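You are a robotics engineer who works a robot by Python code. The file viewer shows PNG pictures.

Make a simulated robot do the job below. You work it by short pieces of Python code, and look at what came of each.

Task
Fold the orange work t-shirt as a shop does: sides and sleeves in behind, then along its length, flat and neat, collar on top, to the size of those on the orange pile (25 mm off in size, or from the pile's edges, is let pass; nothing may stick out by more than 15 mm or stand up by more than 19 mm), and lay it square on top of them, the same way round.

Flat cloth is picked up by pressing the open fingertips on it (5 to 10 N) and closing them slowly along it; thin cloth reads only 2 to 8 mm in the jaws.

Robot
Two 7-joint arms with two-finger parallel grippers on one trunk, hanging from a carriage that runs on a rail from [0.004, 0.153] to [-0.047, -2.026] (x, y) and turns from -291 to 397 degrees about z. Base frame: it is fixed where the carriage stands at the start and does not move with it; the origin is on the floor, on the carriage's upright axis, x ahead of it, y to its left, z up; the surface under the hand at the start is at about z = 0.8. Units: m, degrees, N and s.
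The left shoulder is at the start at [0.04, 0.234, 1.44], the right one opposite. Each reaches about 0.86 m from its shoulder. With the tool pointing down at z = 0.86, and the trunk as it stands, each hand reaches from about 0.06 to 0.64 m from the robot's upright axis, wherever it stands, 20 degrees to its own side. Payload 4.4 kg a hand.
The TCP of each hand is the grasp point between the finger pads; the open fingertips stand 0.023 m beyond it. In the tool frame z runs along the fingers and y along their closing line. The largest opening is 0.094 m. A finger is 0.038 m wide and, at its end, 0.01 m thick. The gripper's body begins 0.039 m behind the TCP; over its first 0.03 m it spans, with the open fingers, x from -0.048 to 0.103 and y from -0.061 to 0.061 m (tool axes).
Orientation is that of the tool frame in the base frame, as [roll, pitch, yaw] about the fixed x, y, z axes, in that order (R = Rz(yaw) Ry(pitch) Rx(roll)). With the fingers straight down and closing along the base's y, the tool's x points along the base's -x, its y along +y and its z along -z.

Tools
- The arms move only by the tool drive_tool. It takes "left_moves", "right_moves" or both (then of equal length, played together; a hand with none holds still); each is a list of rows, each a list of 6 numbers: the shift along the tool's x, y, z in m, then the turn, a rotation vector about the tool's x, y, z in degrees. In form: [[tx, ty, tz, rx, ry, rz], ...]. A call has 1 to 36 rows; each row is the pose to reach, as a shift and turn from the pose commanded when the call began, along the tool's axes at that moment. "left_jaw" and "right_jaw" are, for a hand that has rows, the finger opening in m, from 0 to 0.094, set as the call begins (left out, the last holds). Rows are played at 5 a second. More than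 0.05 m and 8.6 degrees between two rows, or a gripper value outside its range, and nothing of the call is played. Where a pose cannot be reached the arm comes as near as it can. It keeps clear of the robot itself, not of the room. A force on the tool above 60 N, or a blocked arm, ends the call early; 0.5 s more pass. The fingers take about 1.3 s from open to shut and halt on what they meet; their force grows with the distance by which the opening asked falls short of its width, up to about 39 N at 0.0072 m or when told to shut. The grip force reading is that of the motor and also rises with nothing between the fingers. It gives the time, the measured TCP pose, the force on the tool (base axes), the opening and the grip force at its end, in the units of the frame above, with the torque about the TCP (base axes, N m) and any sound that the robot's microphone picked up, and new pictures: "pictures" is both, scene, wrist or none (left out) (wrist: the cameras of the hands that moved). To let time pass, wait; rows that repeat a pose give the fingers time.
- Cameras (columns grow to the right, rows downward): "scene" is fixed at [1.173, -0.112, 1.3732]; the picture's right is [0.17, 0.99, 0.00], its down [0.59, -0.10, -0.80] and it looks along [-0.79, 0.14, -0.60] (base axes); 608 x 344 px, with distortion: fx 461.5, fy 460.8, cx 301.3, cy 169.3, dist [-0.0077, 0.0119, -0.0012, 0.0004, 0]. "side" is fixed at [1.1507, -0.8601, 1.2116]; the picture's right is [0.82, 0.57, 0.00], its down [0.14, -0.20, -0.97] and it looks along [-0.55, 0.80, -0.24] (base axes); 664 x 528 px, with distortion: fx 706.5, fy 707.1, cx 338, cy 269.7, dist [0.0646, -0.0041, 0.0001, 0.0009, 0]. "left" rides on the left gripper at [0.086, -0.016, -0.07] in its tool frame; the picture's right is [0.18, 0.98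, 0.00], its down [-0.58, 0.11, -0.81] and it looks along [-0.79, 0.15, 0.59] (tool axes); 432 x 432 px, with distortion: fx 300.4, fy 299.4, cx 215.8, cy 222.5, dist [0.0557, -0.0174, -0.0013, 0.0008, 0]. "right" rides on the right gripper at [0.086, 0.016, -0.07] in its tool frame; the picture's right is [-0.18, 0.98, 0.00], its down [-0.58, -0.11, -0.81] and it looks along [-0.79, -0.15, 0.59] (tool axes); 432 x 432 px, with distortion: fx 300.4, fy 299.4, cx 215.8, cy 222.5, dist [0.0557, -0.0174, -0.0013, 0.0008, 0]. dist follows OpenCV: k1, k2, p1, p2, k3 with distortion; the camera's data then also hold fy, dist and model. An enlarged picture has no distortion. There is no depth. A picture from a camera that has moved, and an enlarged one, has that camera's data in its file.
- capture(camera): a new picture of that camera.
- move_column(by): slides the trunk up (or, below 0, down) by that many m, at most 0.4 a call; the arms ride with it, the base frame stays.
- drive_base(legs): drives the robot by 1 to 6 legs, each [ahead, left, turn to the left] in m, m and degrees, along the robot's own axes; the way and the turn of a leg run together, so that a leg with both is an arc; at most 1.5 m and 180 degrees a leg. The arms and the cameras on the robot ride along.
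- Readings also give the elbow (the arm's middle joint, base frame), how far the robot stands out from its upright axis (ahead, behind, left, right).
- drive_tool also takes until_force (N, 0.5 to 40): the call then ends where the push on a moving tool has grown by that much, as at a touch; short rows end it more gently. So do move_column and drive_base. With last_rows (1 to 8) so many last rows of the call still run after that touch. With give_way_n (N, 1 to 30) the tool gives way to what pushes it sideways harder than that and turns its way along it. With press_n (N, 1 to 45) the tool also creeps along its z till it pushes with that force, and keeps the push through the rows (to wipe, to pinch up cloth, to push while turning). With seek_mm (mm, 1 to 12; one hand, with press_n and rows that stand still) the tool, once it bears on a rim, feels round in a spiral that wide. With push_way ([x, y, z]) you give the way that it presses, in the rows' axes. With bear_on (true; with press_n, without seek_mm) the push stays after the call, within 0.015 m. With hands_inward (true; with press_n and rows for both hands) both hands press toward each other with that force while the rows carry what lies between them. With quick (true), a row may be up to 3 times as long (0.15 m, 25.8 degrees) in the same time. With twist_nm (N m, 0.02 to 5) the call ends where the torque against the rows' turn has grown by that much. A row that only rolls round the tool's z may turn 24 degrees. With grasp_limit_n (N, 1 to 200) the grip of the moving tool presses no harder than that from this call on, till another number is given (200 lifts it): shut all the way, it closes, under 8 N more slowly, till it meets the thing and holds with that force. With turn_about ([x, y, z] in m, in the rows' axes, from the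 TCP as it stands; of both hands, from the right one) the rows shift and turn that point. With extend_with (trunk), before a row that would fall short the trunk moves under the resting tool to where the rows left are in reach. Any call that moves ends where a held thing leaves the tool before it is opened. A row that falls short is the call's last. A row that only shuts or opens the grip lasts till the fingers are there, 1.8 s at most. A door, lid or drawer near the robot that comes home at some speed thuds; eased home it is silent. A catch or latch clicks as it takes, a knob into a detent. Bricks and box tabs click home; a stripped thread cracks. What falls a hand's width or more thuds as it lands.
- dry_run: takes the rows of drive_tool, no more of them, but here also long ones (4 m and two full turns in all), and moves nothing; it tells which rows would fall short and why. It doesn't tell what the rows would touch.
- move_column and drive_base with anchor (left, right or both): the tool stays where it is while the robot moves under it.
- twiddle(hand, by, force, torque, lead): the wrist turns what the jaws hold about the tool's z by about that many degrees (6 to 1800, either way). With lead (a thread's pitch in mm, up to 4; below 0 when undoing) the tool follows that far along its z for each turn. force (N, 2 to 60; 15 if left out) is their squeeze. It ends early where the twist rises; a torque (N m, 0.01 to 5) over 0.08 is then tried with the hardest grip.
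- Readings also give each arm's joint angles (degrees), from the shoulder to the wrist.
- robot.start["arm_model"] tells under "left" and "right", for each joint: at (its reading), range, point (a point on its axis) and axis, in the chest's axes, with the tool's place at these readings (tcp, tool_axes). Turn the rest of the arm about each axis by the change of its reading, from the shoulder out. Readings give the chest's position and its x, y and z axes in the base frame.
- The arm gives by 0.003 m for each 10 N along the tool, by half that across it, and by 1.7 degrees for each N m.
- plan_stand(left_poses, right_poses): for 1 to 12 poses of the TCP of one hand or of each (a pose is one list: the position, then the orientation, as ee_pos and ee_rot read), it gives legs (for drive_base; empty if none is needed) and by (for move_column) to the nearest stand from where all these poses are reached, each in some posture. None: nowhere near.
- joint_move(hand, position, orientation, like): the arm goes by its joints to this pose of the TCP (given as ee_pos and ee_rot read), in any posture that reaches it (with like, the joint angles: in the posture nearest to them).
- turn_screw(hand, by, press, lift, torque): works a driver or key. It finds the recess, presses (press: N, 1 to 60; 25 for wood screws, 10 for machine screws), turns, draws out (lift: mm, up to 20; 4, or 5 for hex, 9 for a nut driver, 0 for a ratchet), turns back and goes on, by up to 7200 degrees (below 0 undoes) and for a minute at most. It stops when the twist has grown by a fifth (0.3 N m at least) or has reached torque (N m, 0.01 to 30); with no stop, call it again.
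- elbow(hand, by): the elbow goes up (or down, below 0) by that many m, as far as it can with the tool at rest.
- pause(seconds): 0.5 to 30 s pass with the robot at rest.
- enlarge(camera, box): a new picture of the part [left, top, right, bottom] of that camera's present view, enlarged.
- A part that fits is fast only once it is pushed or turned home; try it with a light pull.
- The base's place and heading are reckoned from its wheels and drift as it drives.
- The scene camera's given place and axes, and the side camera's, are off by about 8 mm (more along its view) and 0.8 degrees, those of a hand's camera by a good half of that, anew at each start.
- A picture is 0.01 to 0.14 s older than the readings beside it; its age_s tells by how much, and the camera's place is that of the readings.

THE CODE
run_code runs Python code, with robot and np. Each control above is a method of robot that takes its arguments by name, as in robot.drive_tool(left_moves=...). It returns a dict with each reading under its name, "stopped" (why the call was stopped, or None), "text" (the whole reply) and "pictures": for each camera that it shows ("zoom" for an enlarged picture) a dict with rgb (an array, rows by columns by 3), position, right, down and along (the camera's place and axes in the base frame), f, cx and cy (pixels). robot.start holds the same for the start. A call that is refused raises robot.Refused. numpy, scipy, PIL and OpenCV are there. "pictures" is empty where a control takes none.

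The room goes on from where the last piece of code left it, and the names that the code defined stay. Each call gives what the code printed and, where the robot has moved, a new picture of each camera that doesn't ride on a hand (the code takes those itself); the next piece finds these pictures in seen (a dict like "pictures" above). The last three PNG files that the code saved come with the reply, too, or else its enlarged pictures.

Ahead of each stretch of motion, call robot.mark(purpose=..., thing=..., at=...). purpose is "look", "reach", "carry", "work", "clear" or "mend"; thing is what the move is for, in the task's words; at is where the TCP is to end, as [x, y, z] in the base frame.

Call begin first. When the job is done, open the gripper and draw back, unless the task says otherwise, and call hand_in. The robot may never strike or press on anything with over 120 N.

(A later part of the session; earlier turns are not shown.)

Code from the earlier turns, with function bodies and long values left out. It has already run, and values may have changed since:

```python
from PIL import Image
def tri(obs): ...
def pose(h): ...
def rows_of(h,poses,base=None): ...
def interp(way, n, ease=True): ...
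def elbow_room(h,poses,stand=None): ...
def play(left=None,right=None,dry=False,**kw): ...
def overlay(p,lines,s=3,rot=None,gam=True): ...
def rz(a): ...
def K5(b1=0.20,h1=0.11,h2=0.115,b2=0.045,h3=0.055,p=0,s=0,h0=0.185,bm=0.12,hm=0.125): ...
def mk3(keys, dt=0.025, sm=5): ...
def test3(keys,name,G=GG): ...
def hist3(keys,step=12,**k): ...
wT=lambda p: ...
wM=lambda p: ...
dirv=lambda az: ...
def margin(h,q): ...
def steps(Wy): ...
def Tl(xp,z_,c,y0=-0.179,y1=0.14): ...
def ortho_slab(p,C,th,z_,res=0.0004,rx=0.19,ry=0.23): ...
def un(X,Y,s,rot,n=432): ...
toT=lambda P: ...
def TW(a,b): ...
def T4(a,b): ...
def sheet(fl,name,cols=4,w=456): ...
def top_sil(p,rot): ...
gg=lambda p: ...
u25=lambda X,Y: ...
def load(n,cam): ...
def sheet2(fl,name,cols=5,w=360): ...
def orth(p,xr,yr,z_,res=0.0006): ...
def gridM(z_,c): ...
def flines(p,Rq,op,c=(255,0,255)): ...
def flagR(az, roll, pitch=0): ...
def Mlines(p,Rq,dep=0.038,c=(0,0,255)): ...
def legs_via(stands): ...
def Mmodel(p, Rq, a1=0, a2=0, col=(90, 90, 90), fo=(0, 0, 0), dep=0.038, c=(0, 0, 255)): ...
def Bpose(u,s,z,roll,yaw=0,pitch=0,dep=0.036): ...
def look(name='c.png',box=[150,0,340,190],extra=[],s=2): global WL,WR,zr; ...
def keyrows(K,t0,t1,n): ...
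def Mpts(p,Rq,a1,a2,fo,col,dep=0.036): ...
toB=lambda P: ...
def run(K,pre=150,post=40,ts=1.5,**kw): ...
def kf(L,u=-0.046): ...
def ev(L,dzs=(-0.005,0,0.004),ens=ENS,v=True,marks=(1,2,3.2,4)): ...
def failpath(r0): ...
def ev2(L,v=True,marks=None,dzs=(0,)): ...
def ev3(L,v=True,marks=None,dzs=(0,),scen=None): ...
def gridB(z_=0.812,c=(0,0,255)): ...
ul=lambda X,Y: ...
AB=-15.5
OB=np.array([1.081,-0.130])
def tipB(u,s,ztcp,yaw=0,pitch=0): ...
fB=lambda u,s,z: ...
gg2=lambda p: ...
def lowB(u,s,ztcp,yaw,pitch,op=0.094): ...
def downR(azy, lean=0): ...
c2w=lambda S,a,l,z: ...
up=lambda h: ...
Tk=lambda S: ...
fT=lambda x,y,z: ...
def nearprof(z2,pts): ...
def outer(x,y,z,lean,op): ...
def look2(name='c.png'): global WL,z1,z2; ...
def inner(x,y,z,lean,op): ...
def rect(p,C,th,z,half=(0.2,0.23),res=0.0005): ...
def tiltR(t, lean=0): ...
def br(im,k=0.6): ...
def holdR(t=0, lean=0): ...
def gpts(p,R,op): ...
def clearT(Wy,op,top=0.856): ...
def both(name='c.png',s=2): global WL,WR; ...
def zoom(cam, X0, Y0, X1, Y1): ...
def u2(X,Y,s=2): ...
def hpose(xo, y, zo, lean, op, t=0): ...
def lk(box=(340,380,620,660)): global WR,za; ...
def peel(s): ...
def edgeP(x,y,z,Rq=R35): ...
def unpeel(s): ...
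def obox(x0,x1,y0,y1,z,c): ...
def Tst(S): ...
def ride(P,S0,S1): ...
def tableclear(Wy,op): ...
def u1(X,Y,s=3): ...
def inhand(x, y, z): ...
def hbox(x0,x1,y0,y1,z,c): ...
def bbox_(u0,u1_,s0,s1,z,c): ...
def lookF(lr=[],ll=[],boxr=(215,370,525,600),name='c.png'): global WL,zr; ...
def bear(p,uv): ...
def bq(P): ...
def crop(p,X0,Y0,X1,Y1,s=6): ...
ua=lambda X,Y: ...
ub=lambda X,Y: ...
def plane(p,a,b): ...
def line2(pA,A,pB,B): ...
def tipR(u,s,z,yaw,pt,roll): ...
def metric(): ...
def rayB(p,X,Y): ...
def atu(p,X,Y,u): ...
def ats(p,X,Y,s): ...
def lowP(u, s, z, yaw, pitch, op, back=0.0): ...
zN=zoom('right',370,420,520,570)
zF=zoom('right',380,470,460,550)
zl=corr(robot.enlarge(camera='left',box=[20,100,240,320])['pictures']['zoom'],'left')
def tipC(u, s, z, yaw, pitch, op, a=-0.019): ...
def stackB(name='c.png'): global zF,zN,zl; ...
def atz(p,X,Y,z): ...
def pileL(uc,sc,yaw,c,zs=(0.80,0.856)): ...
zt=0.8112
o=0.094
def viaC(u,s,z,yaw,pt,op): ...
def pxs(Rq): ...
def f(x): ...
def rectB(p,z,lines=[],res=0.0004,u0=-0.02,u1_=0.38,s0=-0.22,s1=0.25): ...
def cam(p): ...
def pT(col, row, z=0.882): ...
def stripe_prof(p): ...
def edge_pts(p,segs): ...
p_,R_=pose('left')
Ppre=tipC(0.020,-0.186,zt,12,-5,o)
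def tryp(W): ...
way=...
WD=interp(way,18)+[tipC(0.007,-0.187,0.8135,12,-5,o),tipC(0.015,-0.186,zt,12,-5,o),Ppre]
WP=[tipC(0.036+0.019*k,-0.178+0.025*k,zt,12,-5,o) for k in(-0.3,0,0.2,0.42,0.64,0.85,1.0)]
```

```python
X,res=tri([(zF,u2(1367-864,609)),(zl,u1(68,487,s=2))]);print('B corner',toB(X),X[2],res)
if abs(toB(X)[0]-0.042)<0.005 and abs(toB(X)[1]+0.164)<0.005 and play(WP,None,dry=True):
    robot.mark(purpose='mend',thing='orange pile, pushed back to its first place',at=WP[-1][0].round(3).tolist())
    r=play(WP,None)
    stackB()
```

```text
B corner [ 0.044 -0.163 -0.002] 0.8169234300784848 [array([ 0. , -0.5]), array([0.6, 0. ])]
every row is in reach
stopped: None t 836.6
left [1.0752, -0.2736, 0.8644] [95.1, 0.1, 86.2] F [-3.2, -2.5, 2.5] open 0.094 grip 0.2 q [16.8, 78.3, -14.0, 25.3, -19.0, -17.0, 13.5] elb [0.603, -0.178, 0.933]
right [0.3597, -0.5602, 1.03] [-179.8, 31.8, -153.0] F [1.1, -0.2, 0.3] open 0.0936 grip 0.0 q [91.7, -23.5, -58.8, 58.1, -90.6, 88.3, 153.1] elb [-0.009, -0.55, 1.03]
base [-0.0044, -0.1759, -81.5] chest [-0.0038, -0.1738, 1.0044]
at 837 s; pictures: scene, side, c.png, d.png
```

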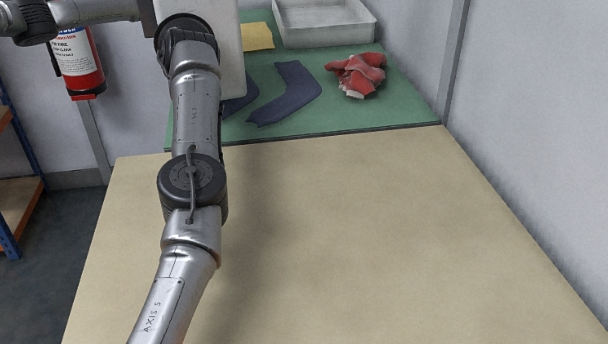

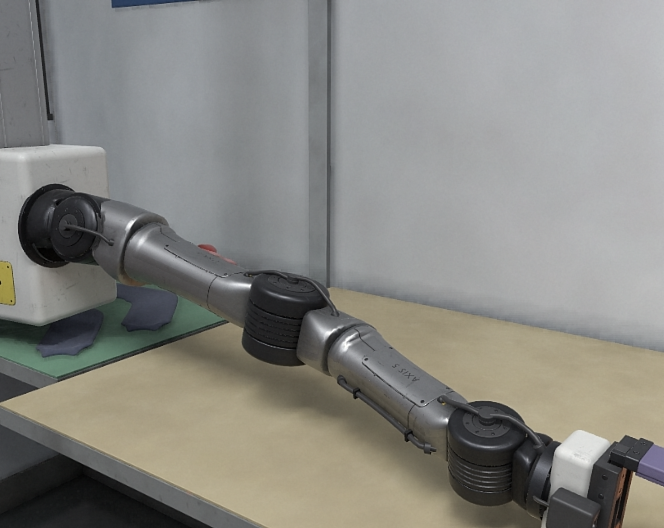

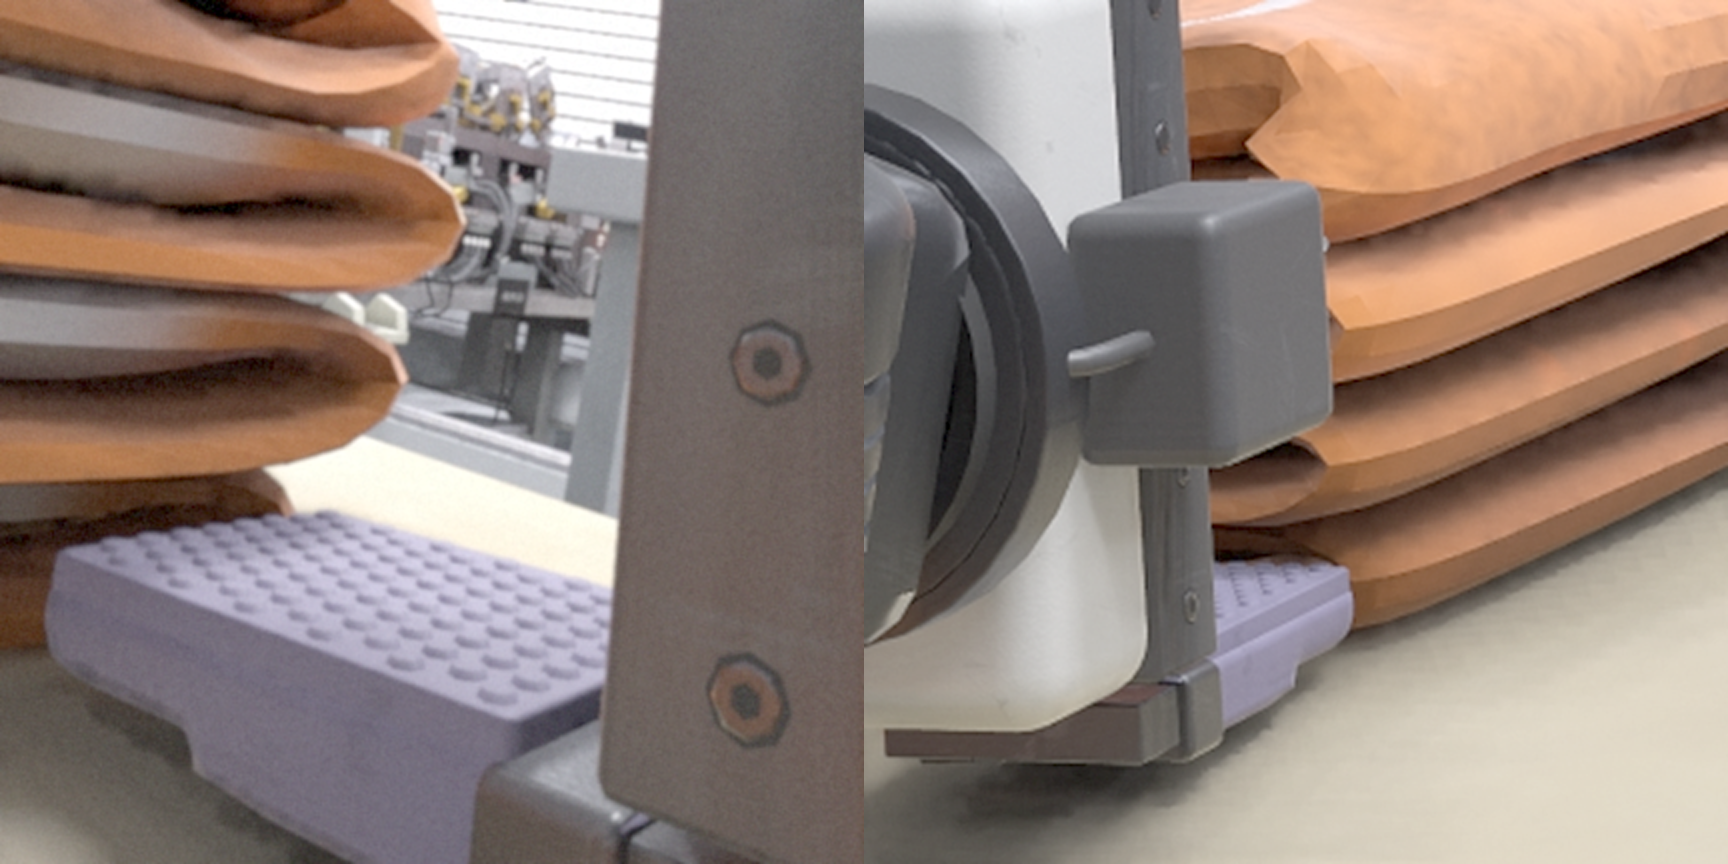

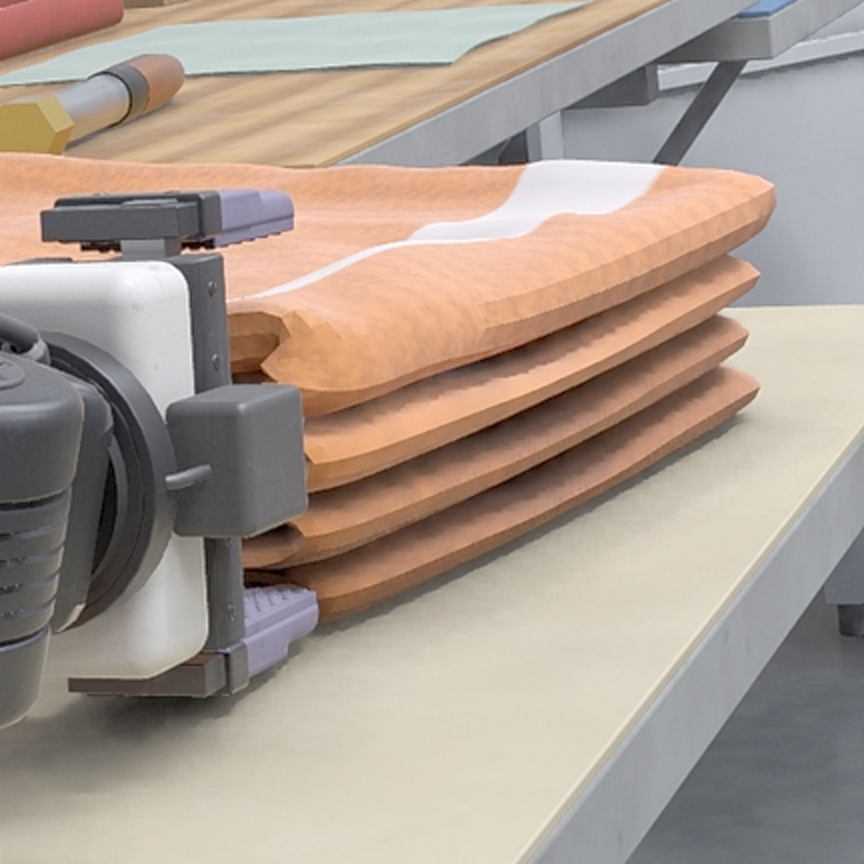

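```python
for nm,a,b in(('T',(1345-864,329),(468,222)),('M',(1328-864,463),(408,378))):
    X,res=tri([(zF,u2(*a)),(zl,u1(*b,s=2))]);print(nm,toB(X),round(X[2],4),res)
for nm,a in(('shirt',(776,191)),('T',(761,273)),('M',(749,333)),('B',(761,386))): print(nm,'far',[atu(zN,*a,u)[1] for u in(0.32,0.33,0.34)])
p_,R_=pose('left')
Rb=flagR(AB+14,0,-12)
way=[(p_,R_),(p_+R_.apply([0,0,-0.035])*[1,1,0]+[0,0,0.001],R_),(np.array([1.005,-0.262,0.91]),Rb),(np.array([0.96,-0.22,1.02]),Rb)]
WB=interp(way,9);print(steps([(p_,R_)]+WB));
for w_ in WB: print(elbow_room('left',[w_]),toB(w_[0]))
print(tryp(WB))
```

```text
T [ 0.049 -0.161  0.035] 0.8539 [array([-0.5, -3.9]), array([ 4.6, -0.2])]
M [ 0.048 -0.156  0.017] 0.8352 [array([-0. , -2.4]), array([ 3. , -0.1])]
shirt far [np.float64(-0.1614), np.float64(-0.1563), np.float64(-0.1511)]
T far [np.float64(-0.1535), np.float64(-0.1483), np.float64(-0.1431)]
M far [np.float64(-0.1473), np.float64(-0.142), np.float64(-0.1368)]
B far [np.float64(-0.1501), np.float64(-0.1448), np.float64(-0.1396)]
(np.float64(0.0311), np.float64(3.63))
reach max 0.682, elbow y max -0.139, z min 0.853 [ 0.018 -0.143  0.046]
reach max 0.661, elbow y max -0.104, z min 0.821 [-0.003 -0.147  0.048]
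reach max 0.641, elbow y max -0.079, z min 0.812 [-0.02  -0.147  0.069]
reach max 0.620, elbow y max -0.058, z min 0.808 [-0.038 -0.147  0.092]
reach max 0.606, elbow y max -0.040, z min 0.809 [-0.052 -0.14   0.119]
reach max 0.593, elbow y max -0.024, z min 0.813 [-0.065 -0.133  0.146]
reach max 0.583, elbow y max -0.011, z min 0.818 [-0.076 -0.127  0.169]
reach max 0.576, elbow y max -0.002, z min 0.824 [-0.086 -0.123  0.188]
reach max 0.571, elbow y max 0.004, z min 0.828 [-0.093 -0.119  0.201]
every row is in reach
at 837 s; pictures: scene, side
```

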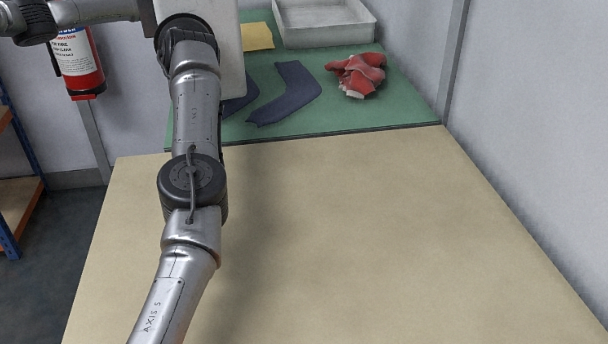

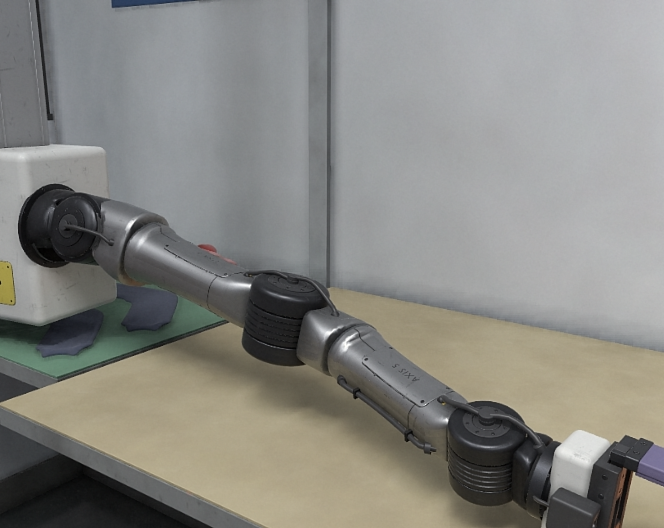

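```python
WB=[tipC(0.046,-0.155,0.8112,12,-6,o),tipC(0.033,-0.160,0.8125,12,-9,o),tipC(0.019,-0.165,0.821,12,-13,o),tipC(0.007,-0.169,0.842,12,-17,o),tipC(-0.003,-0.172,0.872,12,-19,o)]
Pend=(np.array([0.945,-0.275,1.105]),flagR(AB+12,0,-16))
WB+=interp([WB[-1],(np.array([1.0,-0.283,1.01]),flagR(AB+12,0,-18)),Pend],7,ease=False)[:-1]
WB+=[(0.3*WB[-1][0]+0.7*Pend[0],Pend[1]),Pend]
print(steps([(p_,R_)]+WB))
for w_ in WB: print(elbow_room('left',[w_]),toB(w_[0]+w_[1].apply([0,0.047,0.023])),round(gpts(*w_,o)[:,2].min(),3))
if play(WB,None,dry=True):
    robot.mark(purpose='clear',thing='orange pile with the folded t-shirt',at=Pend[0].round(3).tolist())
    r=play(WB,None)
    zA3=zoom('right',250,400,530,600);Image.fromarray(overlay(zA3,[],3,2)).save('d.png')
    zR1b=zoom('right',260,430,390,560);zR2b=zoom('right',385,430,515,560)
    Image.fromarray(np.hstack([overlay(zR1b,[],2,2),overlay(zR2b,[],2,2)])).save('c.png')
```

```text
(np.float64(0.0314), np.float64(4.0))
reach max 0.689, elbow y max -0.155, z min 0.871 [ 0.052 -0.134  0.091] 0.806
reach max 0.678, elbow y max -0.132, z min 0.853 [ 0.044 -0.138  0.092] 0.808
reach max 0.666, elbow y max -0.114, z min 0.845 [ 0.037 -0.142  0.099] 0.816
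reach max 0.657, elbow y max -0.102, z min 0.849 [ 0.031 -0.144  0.118] 0.837
reach max 0.648, elbow y max -0.092, z min 0.856 [ 0.025 -0.147  0.147] 0.867
reach max 0.638, elbow y max -0.083, z min 0.859 [ 0.016 -0.152  0.174] 0.894
reach max 0.630, elbow y max -0.075, z min 0.864 [ 0.008 -0.156  0.2  ] 0.92
reach max 0.623, elbow y max -0.070, z min 0.872 [-0.001 -0.161  0.227] 0.947
reach max 0.611, elbow y max -0.059, z min 0.874 [-0.015 -0.163  0.251] 0.971
reach max 0.600, elbow y max -0.048, z min 0.879 [-0.029 -0.165  0.276] 0.995
reach max 0.590, elbow y max -0.039, z min 0.885 [-0.044 -0.167  0.301] 1.02
reach max 0.583, elbow y max -0.034, z min 0.890 [-0.054 -0.168  0.318] 1.037
reach max 0.581, elbow y max -0.032, z min 0.893 [-0.058 -0.169  0.325] 1.044
every row is in reach
stopped: None t 839.8
left [0.9452, -0.2743, 1.1051] [106.2, 0.1, 86.4] F [-2.3, -2.9, 0.5] open 0.094 grip 0.1 q [-7.2, 140.9, -64.9, 78.9, 37.6, -15.8, 47.1] elb [0.497, -0.188, 1.273]
right [0.3599, -0.5598, 1.0299] [-179.8, 31.8, -153.0] F [2.1, -1.0, -1.4] open 0.0936 grip 0.0 q [91.7, -23.5, -58.8, 58.0, -90.6, 88.3, 153.1] elb [-0.009, -0.55, 1.03]
base [-0.0044, -0.1759, -81.5] chest [-0.0036, -0.1734, 1.0039]
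at 840 s; pictures: scene, side, d.png, c.png
```

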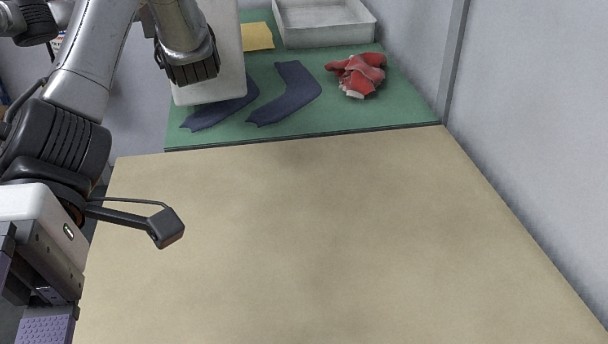

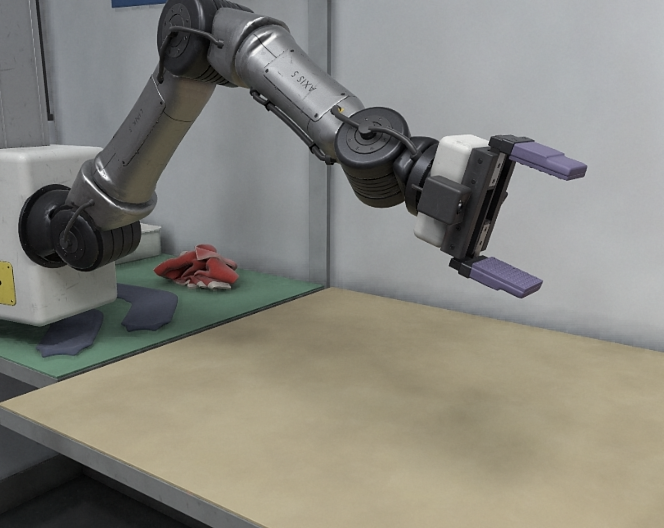

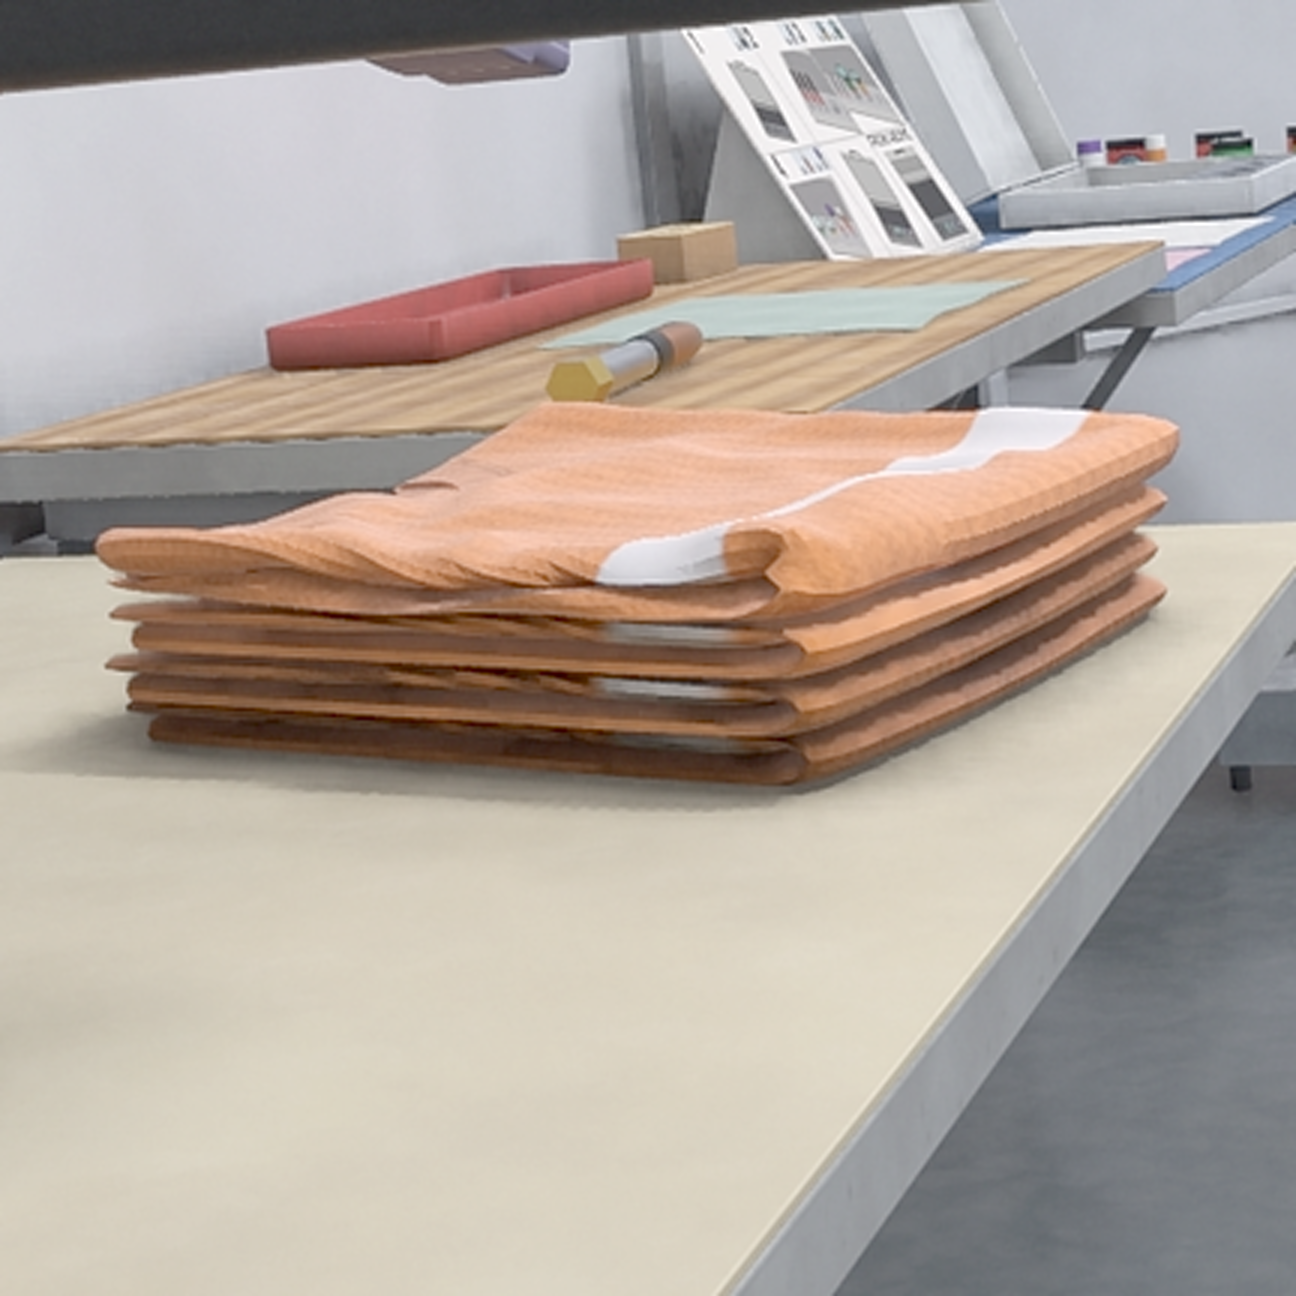

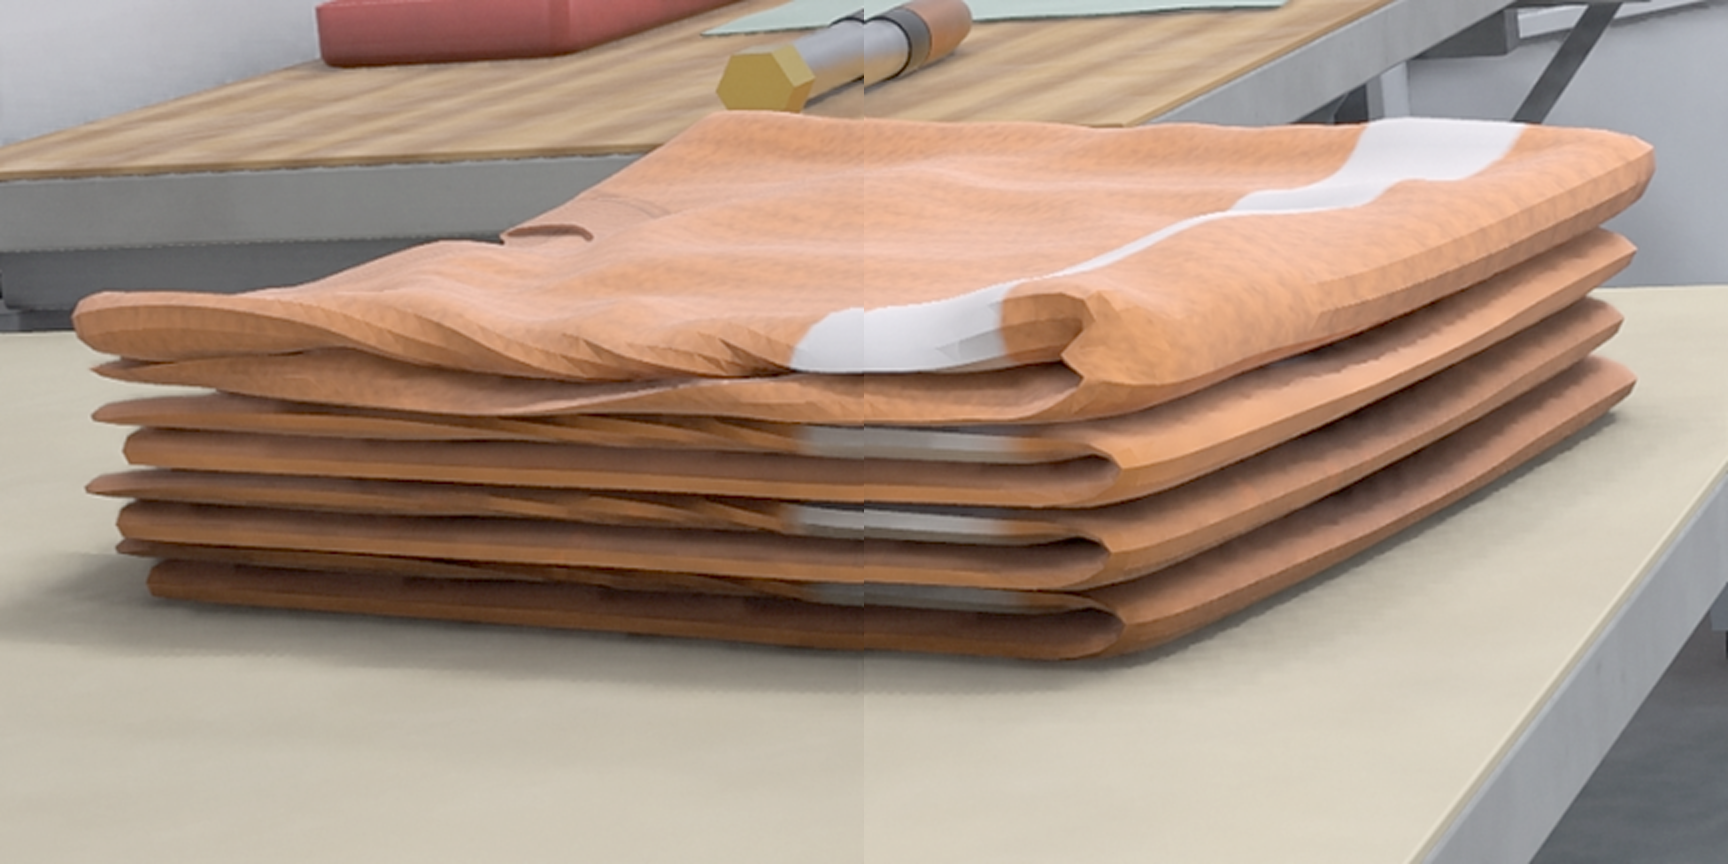

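Request:
hand_in()

```text
Handed in.
```

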